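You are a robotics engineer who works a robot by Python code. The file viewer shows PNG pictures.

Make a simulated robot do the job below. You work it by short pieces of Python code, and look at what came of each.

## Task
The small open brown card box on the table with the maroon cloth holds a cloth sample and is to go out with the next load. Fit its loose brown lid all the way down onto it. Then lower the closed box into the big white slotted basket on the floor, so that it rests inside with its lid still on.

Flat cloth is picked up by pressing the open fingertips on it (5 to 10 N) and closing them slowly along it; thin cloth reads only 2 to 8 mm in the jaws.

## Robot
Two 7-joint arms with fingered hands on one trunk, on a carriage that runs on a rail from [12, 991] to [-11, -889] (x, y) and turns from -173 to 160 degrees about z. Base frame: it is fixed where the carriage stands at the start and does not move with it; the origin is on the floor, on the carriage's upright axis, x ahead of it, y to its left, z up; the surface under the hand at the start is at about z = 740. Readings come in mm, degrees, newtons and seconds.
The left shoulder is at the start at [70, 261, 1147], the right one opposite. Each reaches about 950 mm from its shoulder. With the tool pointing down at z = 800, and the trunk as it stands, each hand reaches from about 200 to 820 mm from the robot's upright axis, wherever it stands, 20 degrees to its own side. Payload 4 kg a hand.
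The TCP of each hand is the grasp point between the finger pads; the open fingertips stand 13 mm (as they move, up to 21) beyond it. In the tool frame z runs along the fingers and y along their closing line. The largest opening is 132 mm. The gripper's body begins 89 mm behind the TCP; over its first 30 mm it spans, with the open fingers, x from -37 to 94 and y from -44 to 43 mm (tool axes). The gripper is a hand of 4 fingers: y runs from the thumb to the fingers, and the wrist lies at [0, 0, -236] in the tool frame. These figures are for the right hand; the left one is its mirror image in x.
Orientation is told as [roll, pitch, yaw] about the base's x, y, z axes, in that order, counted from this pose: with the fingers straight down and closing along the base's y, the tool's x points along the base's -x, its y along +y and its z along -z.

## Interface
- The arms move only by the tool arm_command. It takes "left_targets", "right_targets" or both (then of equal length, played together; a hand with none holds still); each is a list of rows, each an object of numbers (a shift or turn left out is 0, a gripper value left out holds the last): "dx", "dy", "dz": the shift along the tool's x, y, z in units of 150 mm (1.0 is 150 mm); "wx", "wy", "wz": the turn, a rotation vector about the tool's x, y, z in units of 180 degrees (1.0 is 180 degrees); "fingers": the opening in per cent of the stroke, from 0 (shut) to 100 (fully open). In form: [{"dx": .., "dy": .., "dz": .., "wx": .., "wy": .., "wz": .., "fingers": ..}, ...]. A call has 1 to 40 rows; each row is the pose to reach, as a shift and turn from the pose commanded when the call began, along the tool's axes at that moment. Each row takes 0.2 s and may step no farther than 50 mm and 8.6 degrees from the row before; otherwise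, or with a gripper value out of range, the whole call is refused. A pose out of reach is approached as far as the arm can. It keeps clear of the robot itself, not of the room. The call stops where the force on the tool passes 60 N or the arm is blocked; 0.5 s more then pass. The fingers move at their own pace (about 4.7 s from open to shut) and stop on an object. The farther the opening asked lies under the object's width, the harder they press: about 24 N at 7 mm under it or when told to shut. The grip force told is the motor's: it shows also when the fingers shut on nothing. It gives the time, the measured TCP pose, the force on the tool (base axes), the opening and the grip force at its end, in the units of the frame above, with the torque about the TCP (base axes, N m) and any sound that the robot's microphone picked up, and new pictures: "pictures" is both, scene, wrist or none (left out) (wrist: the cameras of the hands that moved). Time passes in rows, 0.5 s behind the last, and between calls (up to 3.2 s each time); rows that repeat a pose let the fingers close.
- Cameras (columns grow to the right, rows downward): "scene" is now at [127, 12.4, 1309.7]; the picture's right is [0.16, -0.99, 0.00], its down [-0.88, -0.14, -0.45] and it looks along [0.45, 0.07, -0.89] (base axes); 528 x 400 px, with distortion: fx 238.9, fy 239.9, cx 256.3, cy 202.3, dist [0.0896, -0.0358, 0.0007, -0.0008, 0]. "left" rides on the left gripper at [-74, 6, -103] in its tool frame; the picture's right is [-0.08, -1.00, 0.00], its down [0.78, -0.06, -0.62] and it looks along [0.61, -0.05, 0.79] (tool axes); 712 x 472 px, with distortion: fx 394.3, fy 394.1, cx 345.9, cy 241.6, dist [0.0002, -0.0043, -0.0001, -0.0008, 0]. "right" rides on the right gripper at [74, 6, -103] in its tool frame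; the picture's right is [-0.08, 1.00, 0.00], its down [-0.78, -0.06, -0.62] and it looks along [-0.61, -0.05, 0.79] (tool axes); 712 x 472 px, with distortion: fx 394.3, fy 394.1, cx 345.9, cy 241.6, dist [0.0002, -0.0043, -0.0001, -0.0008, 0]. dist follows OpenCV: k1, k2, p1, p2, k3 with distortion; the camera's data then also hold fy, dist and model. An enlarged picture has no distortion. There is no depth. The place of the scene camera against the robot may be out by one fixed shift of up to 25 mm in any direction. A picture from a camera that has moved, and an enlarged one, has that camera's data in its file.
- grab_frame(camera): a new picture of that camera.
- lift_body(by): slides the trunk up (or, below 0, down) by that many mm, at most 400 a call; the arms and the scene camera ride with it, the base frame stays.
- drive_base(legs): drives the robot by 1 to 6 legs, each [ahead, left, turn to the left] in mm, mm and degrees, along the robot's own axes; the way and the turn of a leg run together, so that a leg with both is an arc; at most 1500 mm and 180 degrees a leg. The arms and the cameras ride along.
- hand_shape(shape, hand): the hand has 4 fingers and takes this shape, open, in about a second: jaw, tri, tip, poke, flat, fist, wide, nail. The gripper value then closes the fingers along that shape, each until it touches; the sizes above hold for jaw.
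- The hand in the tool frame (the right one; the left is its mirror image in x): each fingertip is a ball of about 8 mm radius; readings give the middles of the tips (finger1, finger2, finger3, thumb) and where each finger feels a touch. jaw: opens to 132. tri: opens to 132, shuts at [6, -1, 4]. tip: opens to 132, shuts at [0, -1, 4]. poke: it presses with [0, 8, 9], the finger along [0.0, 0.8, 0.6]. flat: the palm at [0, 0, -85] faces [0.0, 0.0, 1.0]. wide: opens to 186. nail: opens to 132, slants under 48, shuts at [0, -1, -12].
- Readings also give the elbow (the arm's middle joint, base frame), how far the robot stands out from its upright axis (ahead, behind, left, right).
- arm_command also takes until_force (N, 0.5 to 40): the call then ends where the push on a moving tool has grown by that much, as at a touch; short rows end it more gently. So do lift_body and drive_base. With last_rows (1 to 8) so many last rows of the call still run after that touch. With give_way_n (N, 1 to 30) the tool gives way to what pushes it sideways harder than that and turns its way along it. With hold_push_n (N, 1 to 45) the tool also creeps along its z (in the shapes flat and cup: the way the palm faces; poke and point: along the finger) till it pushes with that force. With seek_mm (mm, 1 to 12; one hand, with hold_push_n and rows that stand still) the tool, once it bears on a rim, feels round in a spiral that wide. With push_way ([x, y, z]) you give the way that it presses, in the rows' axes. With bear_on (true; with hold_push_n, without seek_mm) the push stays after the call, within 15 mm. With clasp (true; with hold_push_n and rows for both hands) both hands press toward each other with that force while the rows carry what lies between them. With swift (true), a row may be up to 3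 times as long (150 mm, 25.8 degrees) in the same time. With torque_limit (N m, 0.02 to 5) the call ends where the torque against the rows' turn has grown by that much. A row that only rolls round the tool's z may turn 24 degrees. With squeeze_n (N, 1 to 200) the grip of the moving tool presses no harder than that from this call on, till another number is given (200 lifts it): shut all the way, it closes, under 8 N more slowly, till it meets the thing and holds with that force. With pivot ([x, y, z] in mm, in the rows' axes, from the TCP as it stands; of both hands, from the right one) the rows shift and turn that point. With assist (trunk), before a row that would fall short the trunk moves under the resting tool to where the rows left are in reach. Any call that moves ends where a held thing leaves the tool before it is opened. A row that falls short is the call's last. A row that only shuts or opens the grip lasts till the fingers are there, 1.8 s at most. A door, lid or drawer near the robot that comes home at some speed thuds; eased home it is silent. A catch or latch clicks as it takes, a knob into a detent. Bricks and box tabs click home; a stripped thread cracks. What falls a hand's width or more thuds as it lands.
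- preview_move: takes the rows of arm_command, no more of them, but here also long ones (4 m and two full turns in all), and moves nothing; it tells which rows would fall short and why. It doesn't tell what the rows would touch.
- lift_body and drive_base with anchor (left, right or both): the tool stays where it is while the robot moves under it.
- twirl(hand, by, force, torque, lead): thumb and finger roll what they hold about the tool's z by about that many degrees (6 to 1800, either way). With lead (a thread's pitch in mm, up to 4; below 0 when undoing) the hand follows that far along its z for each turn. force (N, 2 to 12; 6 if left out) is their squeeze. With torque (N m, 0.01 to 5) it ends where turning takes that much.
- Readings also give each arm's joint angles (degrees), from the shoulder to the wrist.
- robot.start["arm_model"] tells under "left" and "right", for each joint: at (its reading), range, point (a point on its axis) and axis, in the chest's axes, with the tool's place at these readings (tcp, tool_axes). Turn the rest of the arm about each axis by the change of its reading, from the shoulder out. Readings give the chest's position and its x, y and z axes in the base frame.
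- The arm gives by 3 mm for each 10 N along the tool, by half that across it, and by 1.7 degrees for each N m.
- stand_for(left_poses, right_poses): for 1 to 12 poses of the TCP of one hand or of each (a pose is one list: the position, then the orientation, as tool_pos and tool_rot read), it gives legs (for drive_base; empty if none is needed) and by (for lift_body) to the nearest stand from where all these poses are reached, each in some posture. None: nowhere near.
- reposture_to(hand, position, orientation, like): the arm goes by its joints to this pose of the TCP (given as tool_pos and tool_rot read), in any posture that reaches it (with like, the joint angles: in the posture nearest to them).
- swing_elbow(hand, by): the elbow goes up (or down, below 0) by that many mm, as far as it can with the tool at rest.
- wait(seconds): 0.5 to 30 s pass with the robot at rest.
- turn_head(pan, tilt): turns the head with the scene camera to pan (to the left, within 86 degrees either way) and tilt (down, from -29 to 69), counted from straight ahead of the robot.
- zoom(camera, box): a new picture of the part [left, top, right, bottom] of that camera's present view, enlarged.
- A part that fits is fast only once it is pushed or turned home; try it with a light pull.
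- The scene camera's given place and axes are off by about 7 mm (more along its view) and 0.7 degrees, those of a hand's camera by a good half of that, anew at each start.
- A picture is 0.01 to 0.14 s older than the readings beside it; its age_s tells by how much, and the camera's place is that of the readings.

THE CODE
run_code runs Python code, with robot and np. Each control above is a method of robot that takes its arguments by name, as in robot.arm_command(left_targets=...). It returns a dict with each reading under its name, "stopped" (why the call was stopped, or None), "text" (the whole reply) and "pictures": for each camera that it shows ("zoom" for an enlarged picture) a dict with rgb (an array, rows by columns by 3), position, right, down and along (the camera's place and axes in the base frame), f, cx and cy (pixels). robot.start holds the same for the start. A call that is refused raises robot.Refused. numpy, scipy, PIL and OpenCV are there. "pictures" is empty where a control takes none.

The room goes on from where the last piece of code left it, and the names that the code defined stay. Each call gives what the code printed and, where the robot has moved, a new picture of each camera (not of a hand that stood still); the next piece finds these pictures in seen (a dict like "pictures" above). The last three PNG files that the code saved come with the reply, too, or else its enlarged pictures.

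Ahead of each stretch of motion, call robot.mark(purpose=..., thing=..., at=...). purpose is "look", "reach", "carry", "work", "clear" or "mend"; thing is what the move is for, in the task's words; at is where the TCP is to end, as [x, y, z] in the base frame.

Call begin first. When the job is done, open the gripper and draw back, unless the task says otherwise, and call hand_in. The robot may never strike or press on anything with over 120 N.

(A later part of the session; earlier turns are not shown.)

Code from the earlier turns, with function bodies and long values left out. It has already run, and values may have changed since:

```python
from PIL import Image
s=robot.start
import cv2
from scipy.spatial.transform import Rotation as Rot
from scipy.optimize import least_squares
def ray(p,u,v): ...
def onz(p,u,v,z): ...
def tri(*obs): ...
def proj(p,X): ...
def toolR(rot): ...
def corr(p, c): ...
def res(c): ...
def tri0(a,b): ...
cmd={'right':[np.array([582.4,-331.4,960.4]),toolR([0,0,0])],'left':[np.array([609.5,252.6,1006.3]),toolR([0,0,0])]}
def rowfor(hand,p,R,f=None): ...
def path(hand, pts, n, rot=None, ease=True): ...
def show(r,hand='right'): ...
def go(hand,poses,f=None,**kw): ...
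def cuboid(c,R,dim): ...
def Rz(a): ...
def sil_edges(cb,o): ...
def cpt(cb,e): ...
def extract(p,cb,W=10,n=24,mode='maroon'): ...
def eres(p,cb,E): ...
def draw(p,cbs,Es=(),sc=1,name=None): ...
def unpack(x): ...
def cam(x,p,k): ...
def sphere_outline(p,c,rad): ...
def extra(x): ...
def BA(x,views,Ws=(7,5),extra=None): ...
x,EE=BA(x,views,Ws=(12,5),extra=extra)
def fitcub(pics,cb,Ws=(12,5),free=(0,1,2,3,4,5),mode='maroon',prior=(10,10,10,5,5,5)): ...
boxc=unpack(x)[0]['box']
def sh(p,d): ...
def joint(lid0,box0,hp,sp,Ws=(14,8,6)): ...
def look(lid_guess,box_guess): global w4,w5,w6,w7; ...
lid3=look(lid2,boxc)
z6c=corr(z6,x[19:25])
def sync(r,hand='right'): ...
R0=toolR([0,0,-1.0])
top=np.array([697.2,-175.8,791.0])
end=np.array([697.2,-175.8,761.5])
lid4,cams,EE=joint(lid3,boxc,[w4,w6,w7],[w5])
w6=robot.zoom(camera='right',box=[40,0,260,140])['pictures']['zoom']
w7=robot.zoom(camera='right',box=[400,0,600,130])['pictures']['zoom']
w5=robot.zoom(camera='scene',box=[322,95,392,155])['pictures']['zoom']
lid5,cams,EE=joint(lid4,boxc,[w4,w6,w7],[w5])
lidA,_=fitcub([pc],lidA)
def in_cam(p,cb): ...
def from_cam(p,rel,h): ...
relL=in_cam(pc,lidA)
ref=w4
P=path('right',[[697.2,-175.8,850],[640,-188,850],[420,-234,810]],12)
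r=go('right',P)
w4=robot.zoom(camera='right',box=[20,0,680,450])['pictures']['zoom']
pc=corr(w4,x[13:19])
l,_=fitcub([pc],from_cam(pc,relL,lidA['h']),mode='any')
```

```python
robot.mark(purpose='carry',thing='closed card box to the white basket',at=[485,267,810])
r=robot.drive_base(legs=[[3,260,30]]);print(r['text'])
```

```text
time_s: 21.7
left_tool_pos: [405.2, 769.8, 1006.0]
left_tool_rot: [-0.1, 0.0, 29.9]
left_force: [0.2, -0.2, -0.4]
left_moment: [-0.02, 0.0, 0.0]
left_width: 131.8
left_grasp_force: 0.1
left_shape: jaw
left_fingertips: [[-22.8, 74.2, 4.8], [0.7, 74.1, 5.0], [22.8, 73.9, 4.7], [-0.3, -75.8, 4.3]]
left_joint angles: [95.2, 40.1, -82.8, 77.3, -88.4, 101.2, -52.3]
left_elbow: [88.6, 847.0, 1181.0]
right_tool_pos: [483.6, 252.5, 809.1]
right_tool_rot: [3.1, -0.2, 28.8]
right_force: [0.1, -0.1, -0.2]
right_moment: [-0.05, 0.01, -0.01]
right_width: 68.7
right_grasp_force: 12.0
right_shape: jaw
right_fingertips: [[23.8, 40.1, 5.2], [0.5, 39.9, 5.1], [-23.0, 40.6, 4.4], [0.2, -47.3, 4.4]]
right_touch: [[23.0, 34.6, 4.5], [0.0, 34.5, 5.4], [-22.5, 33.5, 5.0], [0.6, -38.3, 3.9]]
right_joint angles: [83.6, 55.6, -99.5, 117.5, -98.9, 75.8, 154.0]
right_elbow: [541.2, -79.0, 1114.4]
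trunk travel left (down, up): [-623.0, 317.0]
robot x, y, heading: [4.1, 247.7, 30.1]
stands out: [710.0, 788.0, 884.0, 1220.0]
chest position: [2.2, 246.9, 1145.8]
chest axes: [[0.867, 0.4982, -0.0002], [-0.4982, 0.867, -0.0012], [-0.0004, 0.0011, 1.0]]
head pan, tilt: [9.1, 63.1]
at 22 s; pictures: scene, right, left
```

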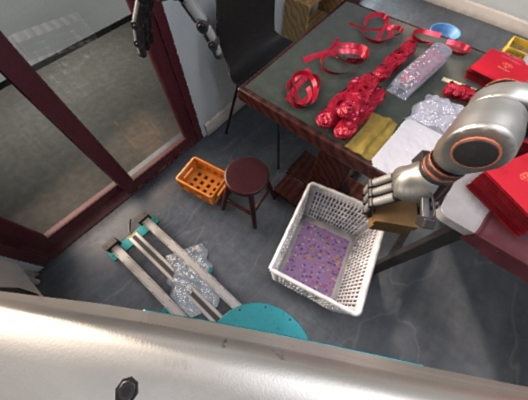

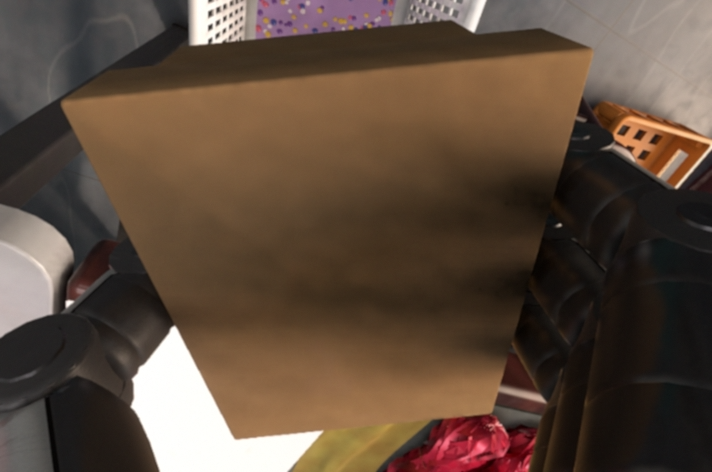

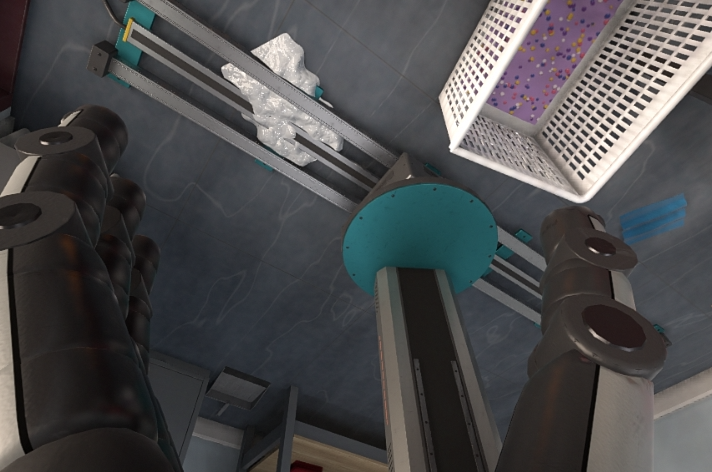

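```python
sync(r)
v1=robot.zoom(camera='scene',box=[255,175,395,322])['pictures']['zoom'];v1c=corr(v1,x[19:25])
v2=robot.zoom(camera='scene',box=[278,215,358,302])['pictures']['zoom'];v2c=corr(v2,x[19:25])
v3=robot.zoom(camera='left',box=[480,20,620,140])['pictures']['zoom']
im=cv2.resize(v1['rgb'],None,fx=2,fy=2,interpolation=cv2.INTER_CUBIC)
rim=np.array([onz(z6c,u/2,v/2,325) for u,v in ((320,190),(695,172),(725,642),(270,668))])
cv2.polylines(im,[np.int32(proj(v1c,rim)*2)],True,(0,255,0),1)
for z in(15,325):
    fp=np.array([[505,272,z]])+np.array([[50,37,0],[50,-37,0],[-50,-37,0],[-50,37,0]])@Rz(29).T
    cv2.polylines(im,[np.int32(proj(v1c,fp)*2)],True,(255,255,0),1)
Image.fromarray(im).save('a.png');Image.fromarray(cv2.resize(v2['rgb'],None,fx=2,fy=2,interpolation=cv2.INTER_CUBIC)).save('b.png');Image.fromarray(v3['rgb']).save('c.png')
# plane sweep for the liner's height
def ortho(p,z,x0=430,x1=680,y0=190,y1=370):
    X,Y=np.meshgrid(np.arange(x0,x1,1.),np.arange(y0,y1,1.));q=proj(p,np.stack([X.ravel(),Y.ravel(),np.full(X.size,z)],1)).astype(np.float32)
    return cv2.remap(p['rgb'],q[:,0].reshape(X.shape),q[:,1].reshape(X.shape),cv2.INTER_LINEAR)
for z in (0,10,20,30,40):
    A=ortho(z6c,z).astype(np.float32);Bq=ortho(v2c,z).astype(np.float32)[20:-20,20:-20]
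    m=cv2.matchTemplate(A,Bq,cv2.TM_CCOEFF_NORMED);i=np.unravel_index(m.argmax(),m.shape);print(z,m.max(),np.array(i[::-1])-20)
```

```text
cmd [484.17 251.91 809.53] [3.1, -0.2, 28.8]
0 0.822799 [10  0]
10 0.82584405 [11 -2]
20 0.8240139 [11 -5]
30 0.833674 [11 -7]
40 0.8352179 [11 -9]
at 22 s; pictures: scene, a.png, b.png, c.png
```

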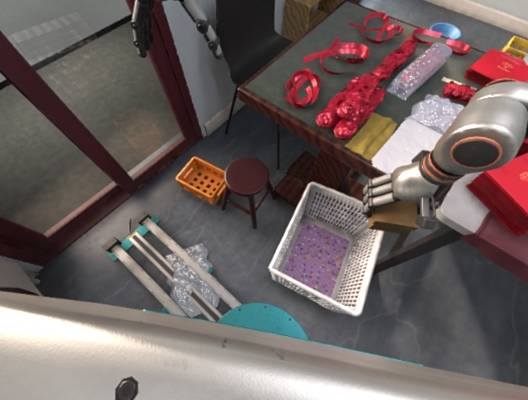

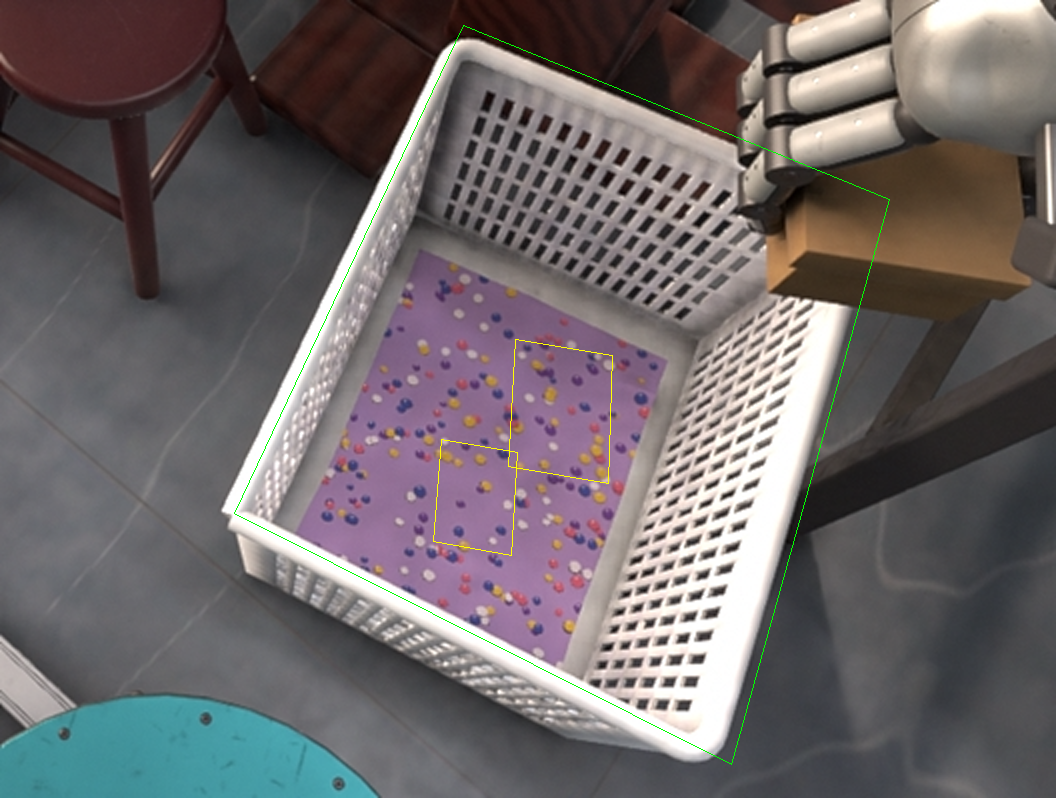

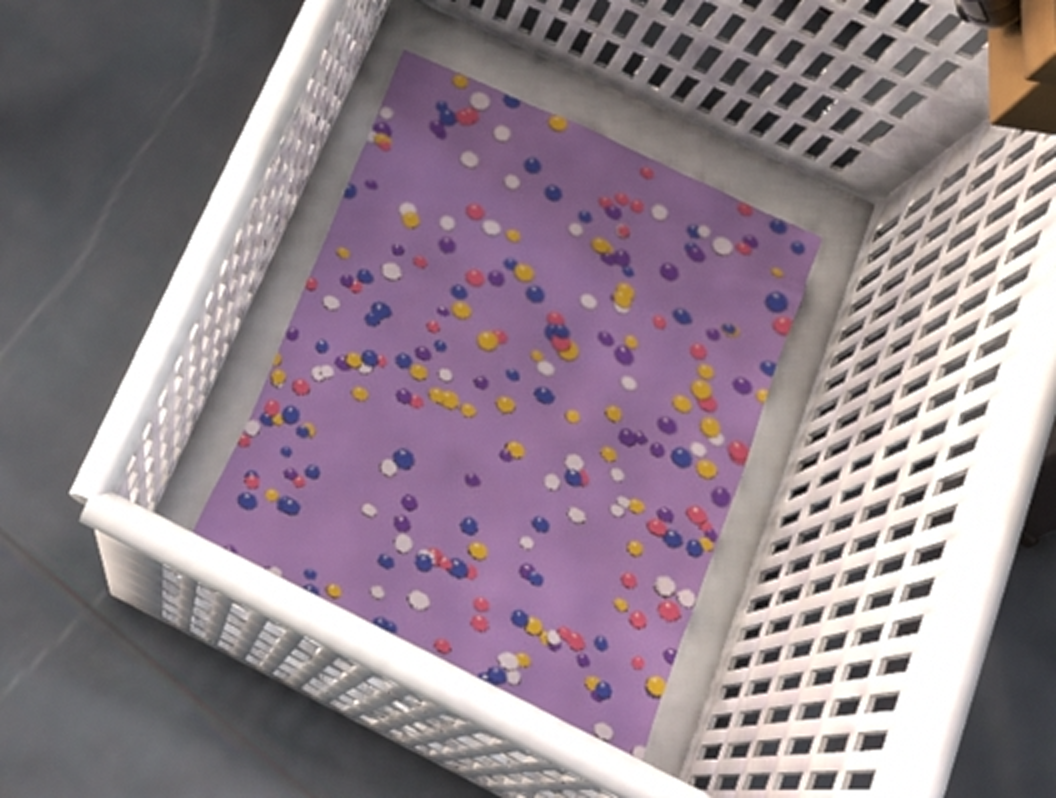

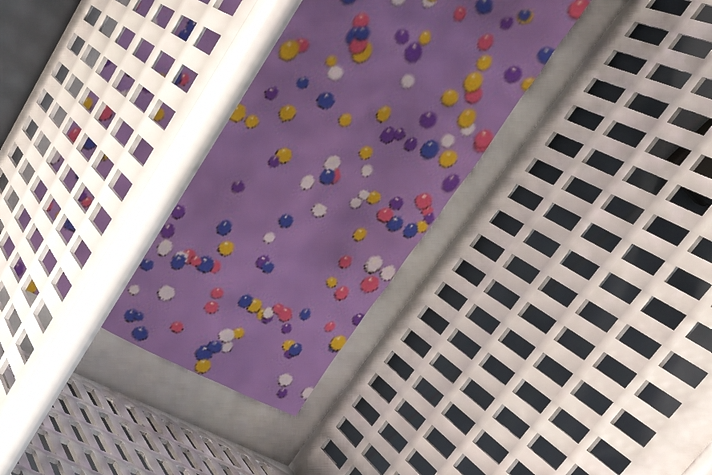

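```python
print('liner',tri((v2c,515/2,450/2),(v3,284,156)),tri((v2c,655/2,685/2),(v3,338,343)))
cmd['right'][1]=toolR([3.0,0,28.9])
P=path('right',[[484,252,650],[502,270,460]],14)
print(robot.preview_move(right_targets=[rowfor('right',*q) for q in P]+[rowfor('right',[502,270,390],P[-1][1])])['text'])
robot.mark(purpose='carry',thing='closed card box into the white basket',at=[502,270,35])
r=go('right',P);show(r)
```

```text
liner (array([523.9 , 267.87,  11.47]), [np.float64(3.8), np.float64(3.8)]) (array([463.55, 137.64,  12.89]), [np.float64(4.3), np.float64(4.3)])
every row is in reach
right fingertips at the last pose, as now bent (base frame): [[463.0, 294.0, 387.0], [483.0, 306.0, 387.0], [503.0, 317.0, 387.0], [525.0, 229.0, 384.0]]
stopped: None
  time_s 24.8
  right_tool_pos [501.7, 270.7, 459.9]
  right_tool_rot [3.1, -0.1, 28.9]
  right_force [0.2, 0.7, 0.1]
  right_moment [0.0, -0.03, 0.02]
  right_width 68.7
  right_grasp_force 11.8
  right_shape jaw
  right_fingertips [[23.8, 40.1, 5.2], [0.5, 39.9, 5.1], [-23.0, 40.6, 4.4], [0.2, -47.3, 4.4]]
  right_touch [[23.3, 34.0, 4.6], [0.5, 33.8, 4.6], [-23.0, 34.5, 4.2], [0.2, -39.5, 3.5]]
  right_joint angles [51.0, 33.0, -105.3, 67.9, -110.8, 43.7, 138.3]
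  right_elbow [502.3, 23.9, 932.0]
  right joints allow a turn about the tool's z of [40.0, -310.0]
  robot x, y, heading [4.1, 247.9, 30.1]
  chest position [2.2, 246.1, 1145.7]
at 25 s; pictures: scene, right
```

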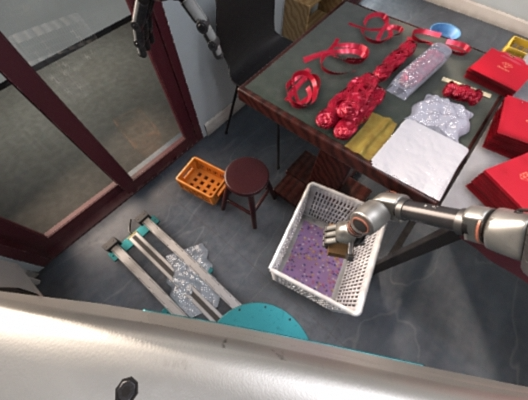

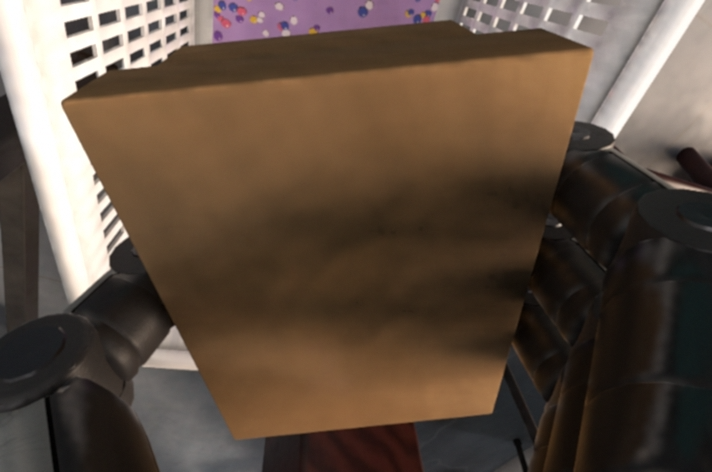

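```python
h0=corr(s['pictures']['right'],x[13:19])
print('top edge',[onz(h0,u,v,743) for u,v in((400,63),(600,50),(700,43))],'hem',[onz(h0,u,v,700) for u,v in((400,40),(600,30),(700,26))])
print('scene hem',[onz(z6c,u/2,v/2,700) for u,v in((772,132),(900,163),(690,104))],'top',[onz(z6c,u/2,v/2,743) for u,v in((790,93),(900,105),(690,78))])
print('left cam edge',[onz(s['pictures']['left'],u,v,743) for u,v in((505,66),(565,74),(700,90),(300,18))])
am=s['arm_model']['right']
def fk(q,r):
    pts=[np.array(p,float) for p in am['point']]+[np.array(am['tcp'])];ax=[np.array(a,float) for a in am['axis']]
    for i in range(7):
        Rm=Rot.from_rotvec(ax[i]*np.radians(q[i]-am['at'][i])).as_matrix()
        for j in range(i+1,8): pts[j]=pts[i]+Rm@(pts[j]-pts[i])
        for j in range(i+1,7): ax[j]=Rm@ax[j]
    return np.array(r['chest position'])+np.array(pts)@np.array(r['chest axes'])
J=fk(r['right_joint angles'],r);print(J)
e1=corr(robot.zoom(camera='scene',box=[310,150,528,310])['pictures']['zoom'],x[19:25])
im=cv2.resize(e1['rgb'],None,fx=2,fy=2,interpolation=cv2.INTER_CUBIC)
for j in(3,4,5):
    cv2.polylines(im,[np.int32(2*sphere_outline(e1,J[j],45))],True,(0,255,0),1)
cv2.polylines(im,[np.int32(2*proj(e1,[[590,-100,J[3][2]],[592,135,J[3][2]]]))],False,(255,255,0),2)
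Image.fromarray(im).save('a.png')
```

```text
top edge [array([ 591.69, -291.67,  743.  ]), array([ 594.24, -144.1 ,  743.  ]), array([594.89, -71.4 , 743.  ])] hem [array([ 584.79, -286.67,  700.  ]), array([ 590.03, -123.59,  700.  ]), array([593.06, -42.15, 700.  ])]
scene hem [array([599.94,  63.12, 700.  ]), array([588.68, -18.44, 700.  ]), array([613.72, 117.75, 700.  ])] top [array([597.36,  53.73, 743.  ]), array([598.52, -11.72, 743.  ]), array([599.36, 114.49, 743.  ])]
left cam edge [array([602.62, 112.43, 743.  ]), array([600.35,  56.99, 743.  ]), array([597.02, -72.3 , 743.  ]), array([625.56, 292.04, 743.  ])]
[[ 156.51  118.05 1145.7 ]
 [ 192.93   54.66 1145.7 ]
 [ 286.5    38.1  1086.74]
 [ 498.6    25.4   932.28]
 [ 539.53   86.14  849.78]
 [ 506.99  259.11  695.92]
 [ 505.6   261.64  641.  ]
 [ 501.15  269.94  459.84]]
at 25 s; pictures: a.png
```

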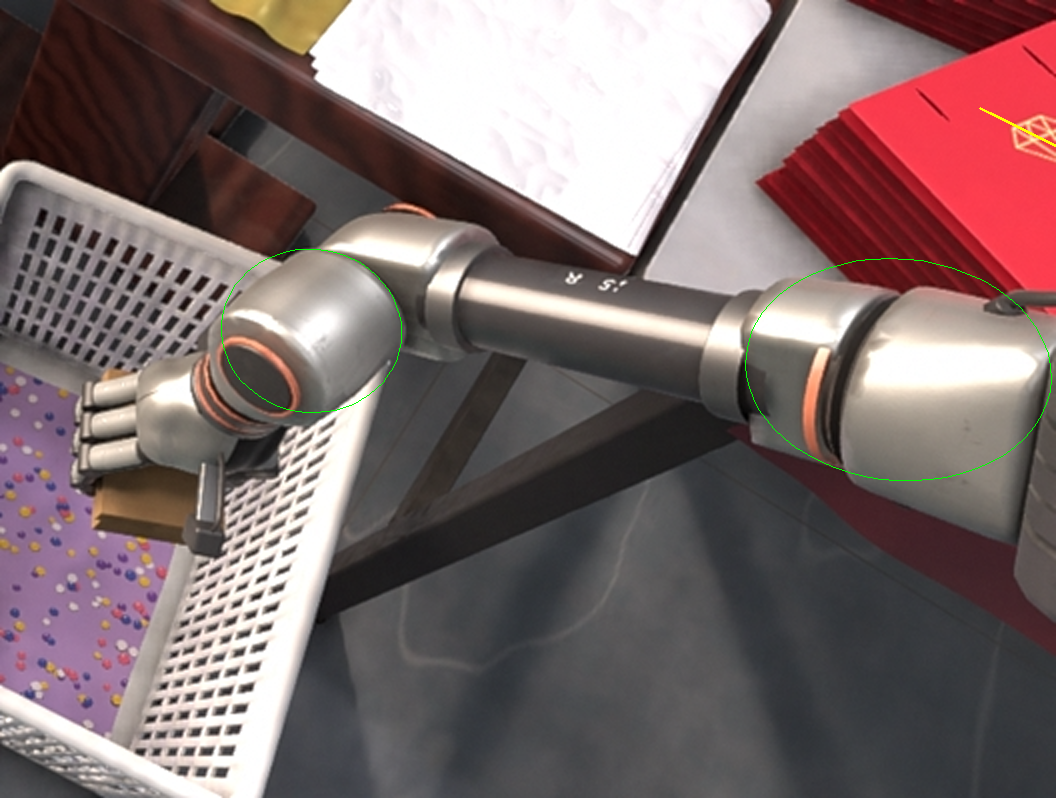

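```python
def fkR(q,r):
    ax=[np.array(a,float) for a in am['axis']];Rt=np.eye(3)
    for i in range(7): Rt=Rt@Rot.from_rotvec(ax[i]*np.radians(q[i]-am['at'][i])).as_matrix()
    return np.array(r['chest axes']).T@Rt@np.array(am['tool_axes']).T
def ik(q0,p,R,r):
    q=np.array(q0,float);p0=fk(q,r)[-1]
    for u in np.linspace(0,1,15)[1:]:
        pp=p0+(np.array(p)-p0)*u;qq=q.copy()
        q=least_squares(lambda v:np.r_[fk(v,r)[-1]-pp,300*Rot.from_matrix(fkR(v,r)@R.T).as_rotvec(),0.05*(v-qq)],q).x
    return q
def segd(P,a,b):
    a,b=np.array(a,float),np.array(b,float);t=np.clip((P-a)@(b-a)/((b-a)@(b-a)),0,1);return np.linalg.norm(P-a-t[:,None]*(b-a),axis=1)
rc=rim.mean(0);rimc=rc+(rim-rc)*0.95-np.array([0,0,5])
def clear(J):
    S=[];Rr=[]
    for a,b,ra,rb in((1,3,55,55),(3,4,55,42),(4,5,40,70),(5,6,45,40)):
        for t in np.linspace(0,1,12): S.append(J[a]+(J[b]-J[a])*t);Rr.append(ra+(rb-ra)*t*t)
    S=np.array(S);Rr=np.array(Rr)
    def bx(lo,hi): return (np.linalg.norm(np.maximum(0,np.maximum(np.array(lo)-S,S-np.array(hi))),axis=1)-Rr).min()
    return np.array([bx([588,-900,690],[1400,137,745]),bx([624,143,685],[1400,840,745]),min((segd(S,rimc[i],rimc[(i+1)%4])-Rr-12).min() for i in range(4))])
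Rn=cmd['right'][1]
for tg in ([502,270,460],[490,300,380],[490,305,360],[480,305,360],[480,305,345]):
    q=ik(r['right_joint angles'],tg,Rn,r);J=fk(q,r)
    print(tg,q,J[3],J[4],np.min([clear(J-[0,0,d]) for d in np.linspace(0,tg[2]-25,30)],0),robot.preview_move(right_targets=[rowfor('right',tg,Rn)])['text'].split('\n')[0])
for z in(330,320,310): print(z,robot.preview_move(right_targets=[rowfor('right',[480,305,z],Rn)])['text'].split('\n')[0])
```

```text
[502, 270, 460] [  51.02   33.   -105.26   67.77 -110.63   43.7   138.02] [498.68  25.45 932.39] [539.86  86.07 849.93] [ 6.14 46.08  6.05] every row is in reach
[490, 300, 380] [  42.23   20.26 -102.09   43.88 -104.41   37.66  125.38] [448.64  85.86 874.64] [499.1  129.42 786.74] [46.9  72.93 47.51] every row is in reach
[490, 305, 360] [  39.48   16.34  -99.83   35.18 -101.13   36.18  118.48] [428.79 103.36 859.64] [483.46 139.38 770.84] [62.57 81.94 57.86] every row is in reach
[480, 305, 360] [  39.62   16.81 -100.89   37.53 -102.95   36.02  121.79] [430.18 100.61 860.33] [482.21 139.08 770.98] [63.81 89.21 58.38] every row is in reach
[480, 305, 345] [  37.38   14.    -98.81   30.67 -100.12   34.75  115.68] [413.86 112.23 849.54] [469.04 143.96 759.44] [77.17 97.16 64.3 ] every row is in reach
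330 every row is in reach
320 every row is in reach
310 right hand would fall short: row 1 (row 1: joint 4 at its end (1 is at the shoulder); short by 4.0 mm and 0.0 degrees; another posture of the arm reaches the last pose; with assist the robot looks for a place from which the rows are in reach)
at 25 s; pictures: scene
```

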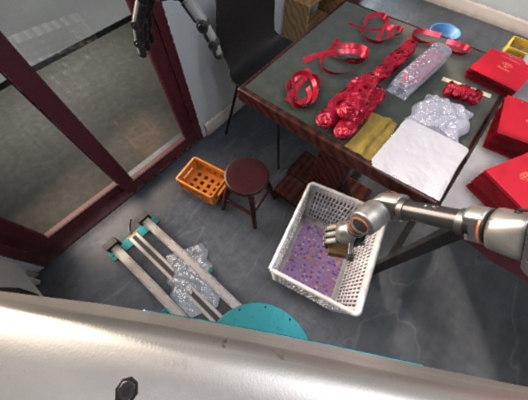

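```python
robot.mark(purpose='carry',thing='closed card box into the white basket',at=[485,303,32])
r=go('right',path('right',[[485,303,362]],6));show(r)
J=fk(r['right_joint angles'],r);cl=np.min([clear(J-[0,0,d]) for d in np.linspace(0,337,30)],0);print(cl)
if cl.min()>40:
    r=robot.lift_body(by=-295);print(r['text'])
```

```text
stopped: None
  time_s 26.5
  right_tool_pos [486.6, 305.1, 361.8]
  right_tool_rot [3.1, -0.1, 28.8]
  right_force [-0.6, 0.4, 0.0]
  right_moment [-0.03, 0.0, -0.02]
  right_width 68.7
  right_grasp_force 11.8
  right_shape jaw
  right_fingertips [[23.8, 40.1, 5.2], [0.5, 39.9, 5.1], [-23.0, 40.6, 4.4], [0.2, -47.3, 4.4]]
  right_touch [[22.9, 33.8, 4.1], [0.2, 33.8, 5.0], [-23.4, 34.2, 4.8], [-0.7, -39.2, 3.5]]
  right_joint angles [40.1, 17.1, -101.3, 37.4, -101.9, 35.9, 121.1]
  right_elbow [432.6, 100.4, 863.0]
  right joints allow a turn about the tool's z of [50.0, -290.0]
  robot x, y, heading [4.1, 247.9, 30.1]
  chest position [2.2, 246.0, 1145.4]
[60.22 83.59 56.78]
time_s: 30.6
left_tool_pos: [404.7, 768.4, 712.3]
left_tool_rot: [0.0, 0.0, 29.9]
left_force: [0.0, 0.5, -0.1]
left_moment: [-0.01, 0.0, -0.01]
left_width: 131.8
left_grasp_force: 0.1
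left_shape: jaw
left_fingertips: [[-22.8, 74.2, 4.8], [0.7, 74.1, 5.0], [22.8, 73.9, 4.7], [-0.3, -75.8, 4.3]]
left_joint angles: [95.2, 40.1, -82.8, 77.3, -88.4, 101.2, -52.3]
left_elbow: [89.9, 842.9, 882.1]
right_tool_pos: [485.4, 303.7, 67.4]
right_tool_rot: [3.0, -0.1, 28.8]
right_force: [-0.5, -0.2, -0.1]
right_moment: [0.02, 0.02, 0.06]
right_width: 68.7
right_grasp_force: 12.1
right_shape: jaw
right_fingertips: [[23.8, 40.1, 5.2], [0.5, 39.9, 5.1], [-23.0, 40.6, 4.4], [0.2, -47.3, 4.4]]
right_touch: [[23.0, 33.4, 4.8], [-0.1, 33.7, 4.7], [-23.3, 33.5, 4.9], [0.3, -39.2, 3.6]]
right_joint angles: [40.3, 17.0, -102.4, 37.3, -101.1, 35.6, 121.2]
right_elbow: [433.6, 100.2, 567.2]
trunk travel left (down, up): [-328.0, 612.0]
robot x, y, heading: [4.2, 247.9, 30.1]
stands out: [710.0, 789.0, 884.0, 1220.0]
chest position: [3.0, 246.0, 852.1]
chest axes: [[0.8671, 0.4982, -0.0001], [-0.4982, 0.8671, 0.0], [0.0001, 0.0, 1.0]]
head pan, tilt: [9.1, 63.1]
at 31 s; pictures: scene, right, left
```

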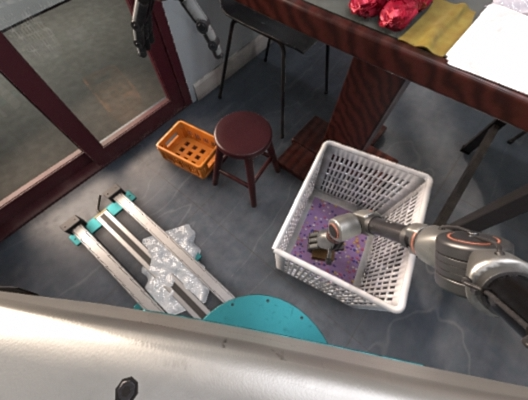

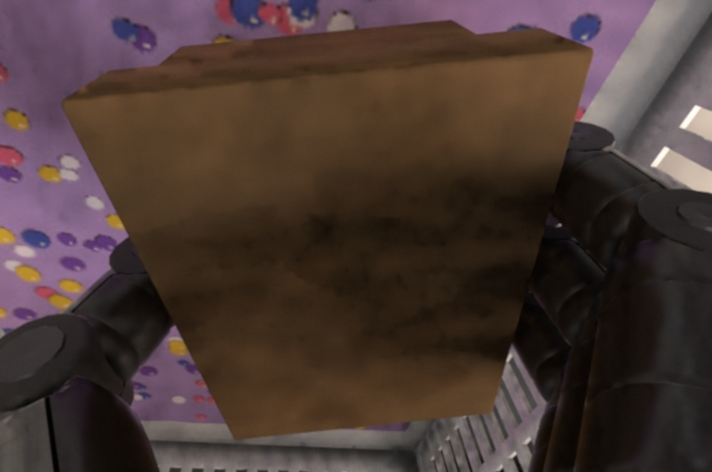

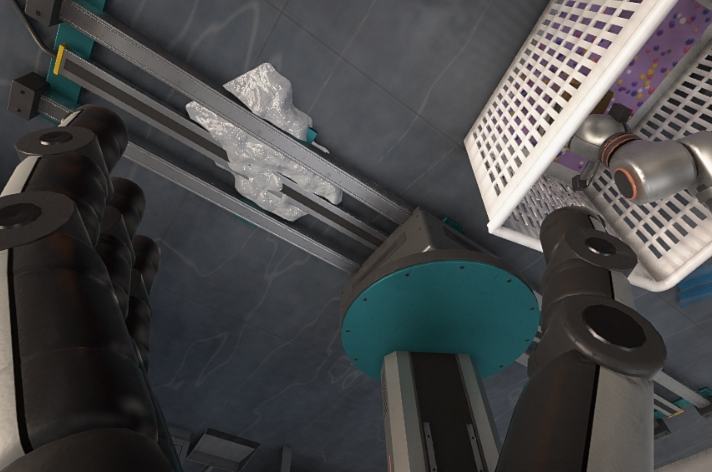

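```python
hc=corr(seen['right'],x[13:19])
pairs=[((50,173),(637,507)),((36,239),(681,457)),((15,120),(635,548)),((585,27),(312,471)),((341,22),(403,542))]
A=np.array([onz(v2c,b[0]/2,b[1]/2,10) for a,b in pairs])
for z in(0,5,10,15,20):
    Bq=np.array([onz(hc,*a,z) for a,b in pairs]);print(z,np.linalg.norm(Bq-Bq.mean(0))/np.linalg.norm(A-A.mean(0)),np.abs((Bq-Bq.mean(0))-(A-A.mean(0))).max())
sync(r);cmd['right'][1]=Rn
p0=cmd['right'][0].copy()
P=[(np.array([p0[0],p0[1],z]),Rn) for z in list(np.arange(p0[2]-5,40,-5))+list(np.arange(38,19,-2.5))]
print(robot.preview_move(right_targets=[rowfor('right',*q) for q in P])['text'])
```

```text
0 1.176857932776811 33.72529180850182
5 1.1411500195870294 30.755687449158586
10 1.1054421063972475 27.786083089815293
15 1.0697341932074658 24.81647873047217
20 1.034026280017684 21.84687437112899
cmd [485.93 303.92  67.06] [3.0, -0.1, 28.8]
every row is in reach
right fingertips at the last pose, as now bent (base frame): [[446.0, 328.0, 18.0], [466.0, 339.0, 18.0], [486.0, 350.0, 18.0], [508.0, 263.0, 14.0]]
at 31 s; pictures: scene
```

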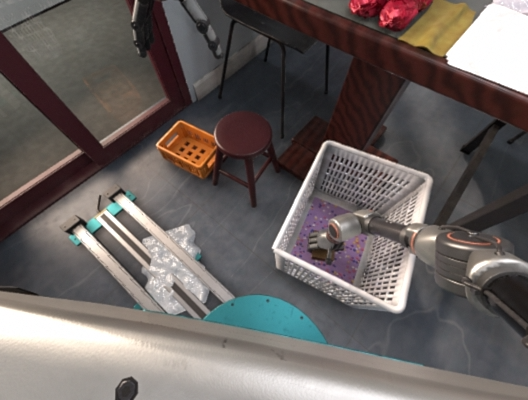

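```python
robot.mark(purpose='carry',thing='closed card box onto the basket floor',at=[486,304,30])
r=go('right',P,until_force=3);show(r)
print([l for l in r['text'].split('\n') if not l.startswith(('left','right'))])
Image.fromarray(cv2.resize(robot.zoom(camera='scene',box=[270,180,420,310])['pictures']['zoom']['rgb'],None,fx=2,fy=2,interpolation=cv2.INTER_CUBIC)).save('a.png')
```

```text
stopped: stopped in row 13 (right hand): the force on the tool changed by as much as was asked; the commanded pose now lies on the row's line, as far along as the tool got
  time_s 33.7
  right_tool_pos [486.3, 303.9, 27.8]
  right_tool_rot [3.1, -0.2, 28.8]
  right_force [-0.1, -0.1, 2.7]
  right_moment [0.11, 0.02, -0.01]
  right_width 68.6
  right_grasp_force 12.3
  right_shape jaw
  right_fingertips [[23.8, 40.1, 5.2], [0.5, 39.9, 5.1], [-23.0, 40.6, 4.4], [0.2, -46.7, 2.8]]
  right_touch [[22.1, 34.2, 4.3], [0.2, 34.4, 5.5], [-22.7, 34.2, 5.0], [-0.1, -40.0, 4.4]]
  right_joint angles [33.1, 5.7, -92.4, 11.0, -90.0, 32.4, 96.0]
  right_elbow [372.6, 150.9, 537.8]
  right joints allow a turn about the tool's z of [70.0, -270.0]
  robot x, y, heading [4.1, 247.9, 30.1]
  chest position [2.7, 246.0, 852.0]
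['time_s: 33.7', 'trunk travel left (down, up): [-329.0, 611.0]', 'robot x, y, heading: [4.1, 247.9, 30.1]', 'stands out: [710.0, 789.0, 884.0, 1220.0]', 'chest position: [2.7, 246.0, 852.0]', 'chest axes: [[0.867, 0.4983, 0.0003], [-0.4983, 0.867, -0.0003], [-0.0004, 0.0001, 1.0]]', 'head pan, tilt: [9.1, 63.1]', "stopped in row 13 (right hand): the force on the tool changed by as much as was asked; the commanded pose now lies on the row's line, as far along as the tool got"]
at 34 s; pictures: scene, right, a.png
```

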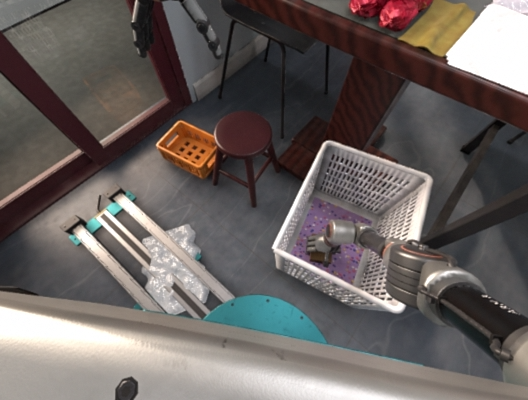

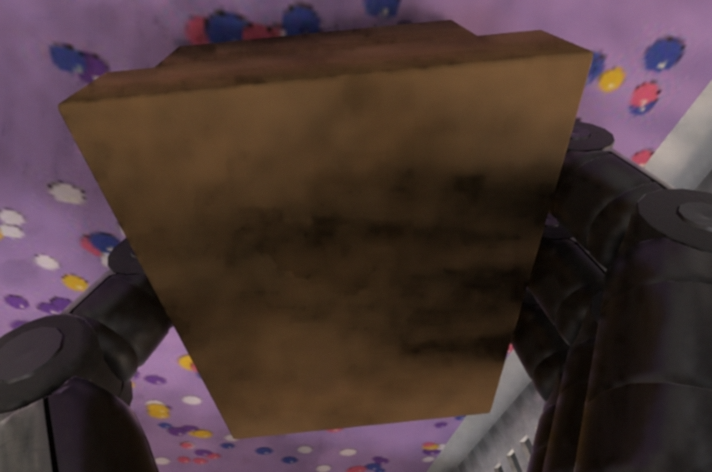

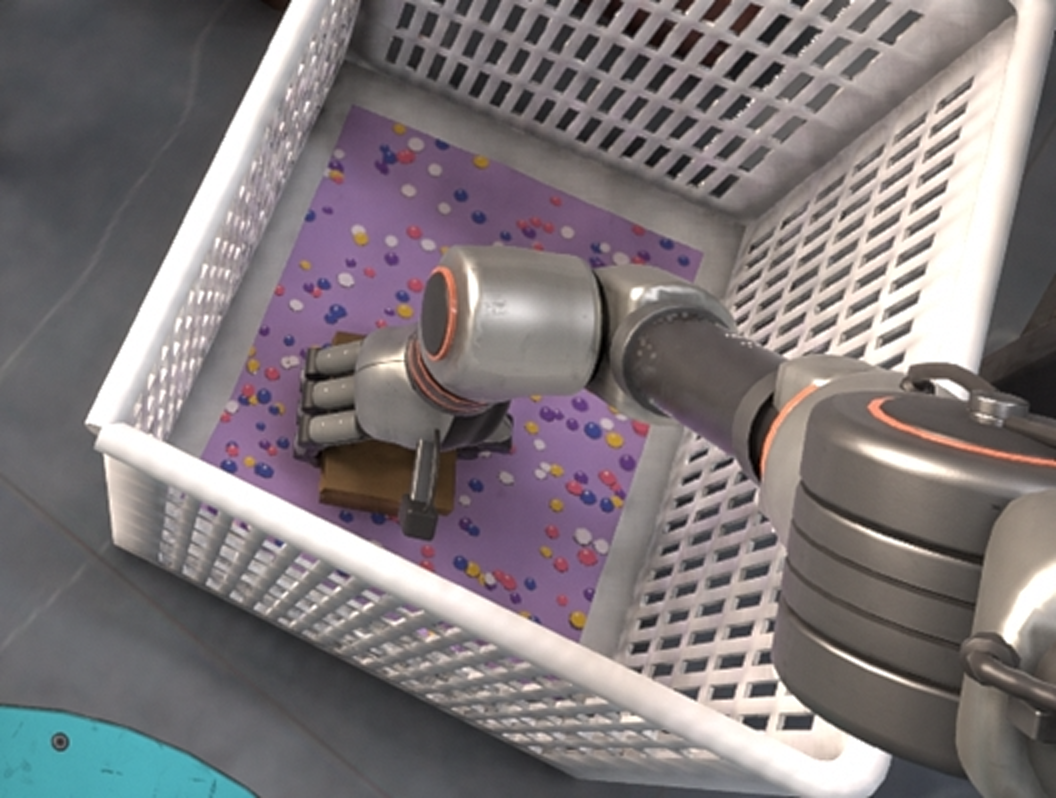

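```python
robot.mark(purpose='clear',thing='closed card box in the basket',at=[486,304,420])
r=robot.arm_command(right_targets=[{'fingers':86}]);show(r)
w4=robot.zoom(camera='right',box=[20,0,680,450])['pictures']['zoom']
Image.fromarray(np.hstack([ref['rgb'],(255*(w4['rgb']/255.)**0.75).astype(np.uint8)])).save('a.png')
J=fk(r['right_joint angles'],r);print(np.min([clear(J+[0,0,d]) for d in np.linspace(0,400,40)],0))
```

```text
stopped: None
  time_s 35.7
  right_tool_pos [485.8, 303.9, 27.4]
  right_tool_rot [3.0, -0.1, 28.9]
  right_force [0.2, -0.1, -0.4]
  right_mean force [0.14, -0.28, 0.72]
  right_moment [0.03, -0.02, 0.02]
  right_width 113.5
  right_grasp_force 0.0
  right_shape jaw
  right_fingertips [[22.2, 65.2, 5.2], [-0.2, 63.8, 6.3], [-22.4, 64.2, 5.8], [-0.4, -65.8, 3.3]]
  right_joint angles [33.0, 5.6, -92.5, 10.8, -90.1, 32.4, 96.0]
  right_elbow [371.4, 151.4, 538.3]
  right joints allow a turn about the tool's z of [70.0, -270.0]
  robot x, y, heading [4.2, 247.9, 30.1]
  chest position [3.0, 246.0, 852.0]
[106.75  64.56  64.8 ]
at 36 s; pictures: scene, right, a.png
```

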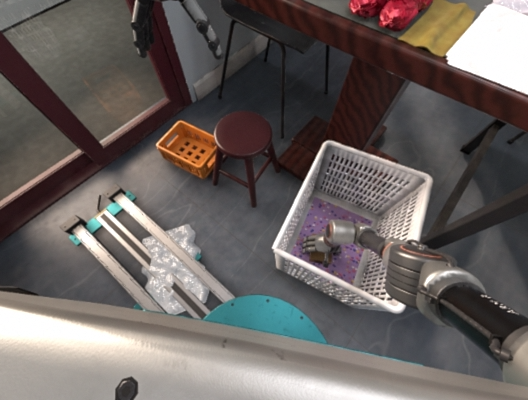

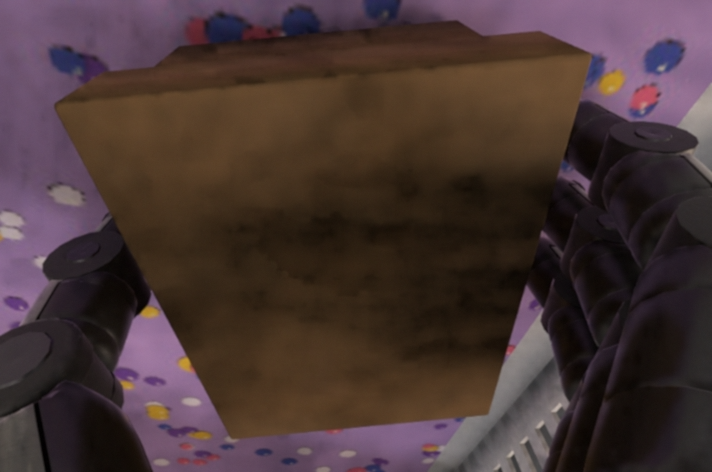

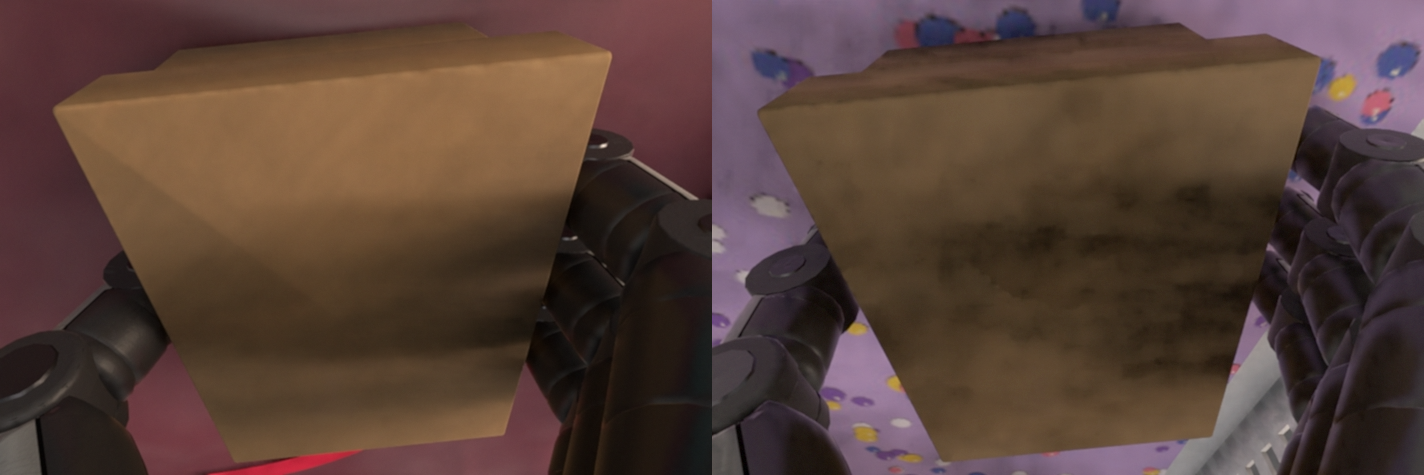

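```python
robot.mark(purpose='clear',thing='closed card box in the basket',at=[486,304,420])
r=robot.lift_body(by=392);show(r)
print([l for l in r['text'].split('\n') if not l.startswith(('left','right'))])
f0=robot.grab_frame(camera='scene')['pictures']['scene'];u,v=proj(corr(f0,x[19:25]),[486,302,40])[0]
f1=robot.zoom(camera='scene',box=[int(u-40),int(v-32),int(u+40),int(v+32)])['pictures']['zoom']
Image.fromarray(cv2.resize(f1['rgb'],None,fx=2,fy=2,interpolation=cv2.INTER_CUBIC)).save('a.png')
f2=robot.zoom(camera='right',box=[265,0,415,100])['pictures']['zoom'];Image.fromarray(f2['rgb']).save('b.png')
```

```text
stopped: None
  time_s 40.9
  right_tool_pos [485.3, 304.3, 417.0]
  right_tool_rot [3.0, -0.1, 28.9]
  right_force [0.4, 0.4, 0.4]
  right_moment [-0.03, 0.01, 0.02]
  right_width 113.6
  right_grasp_force 0.1
  right_shape jaw
  right_fingertips [[22.2, 65.2, 5.2], [-0.2, 63.8, 6.3], [-22.4, 64.2, 5.8], [-0.1, -66.8, 3.4]]
  right_joint angles [33.2, 5.5, -94.6, 10.7, -87.9, 32.1, 95.8]
  right_elbow [370.6, 152.6, 930.4]
  robot x, y, heading [4.1, 247.8, 30.1]
  chest position [2.2, 245.1, 1243.6]
['time_s: 40.9', 'trunk travel left (down, up): [-721.0, 219.0]', 'robot x, y, heading: [4.1, 247.8, 30.1]', 'stands out: [710.0, 788.0, 884.0, 1220.0]', 'chest position: [2.2, 245.1, 1243.6]', 'chest axes: [[0.8671, 0.4982, -0.0001], [-0.4982, 0.8671, 0.0003], [0.0002, -0.0002, 1.0]]', 'head pan, tilt: [9.1, 63.1]']
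at 41 s; pictures: scene, right, left, a.png, b.png
```

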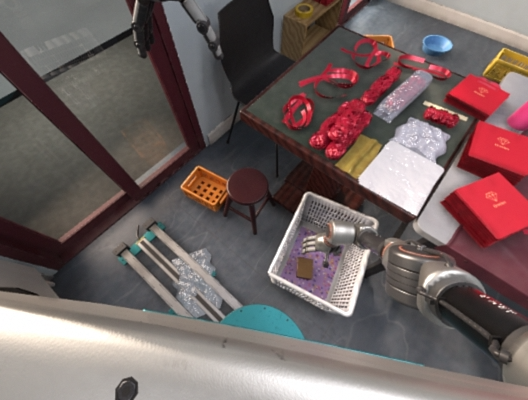

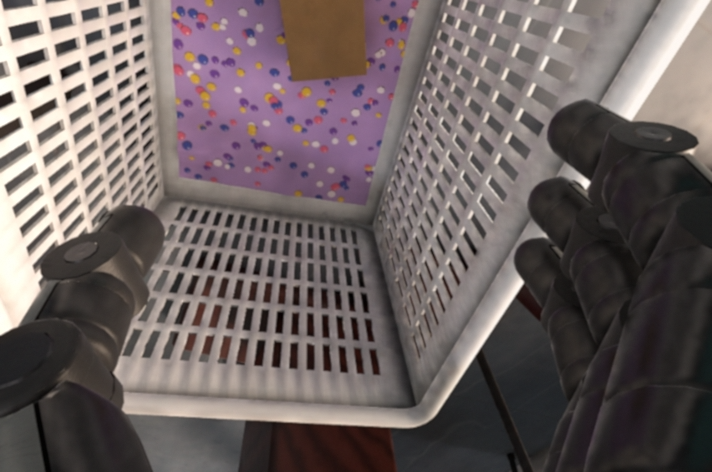

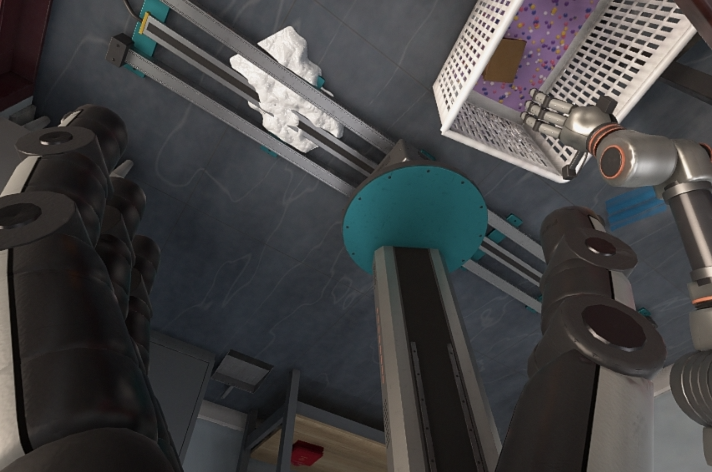

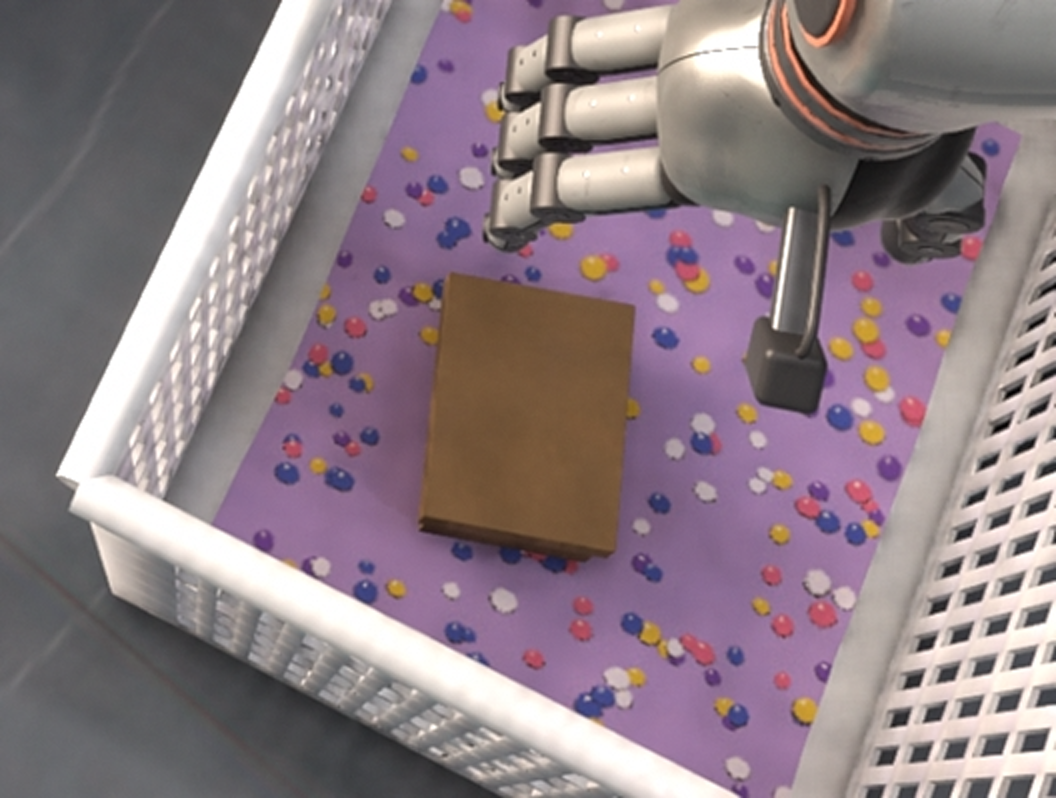

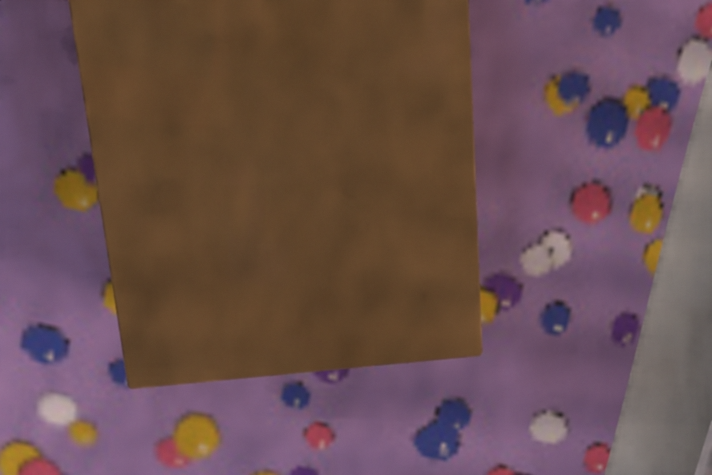

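Request:
hand_in()

```text
Handed in.
```

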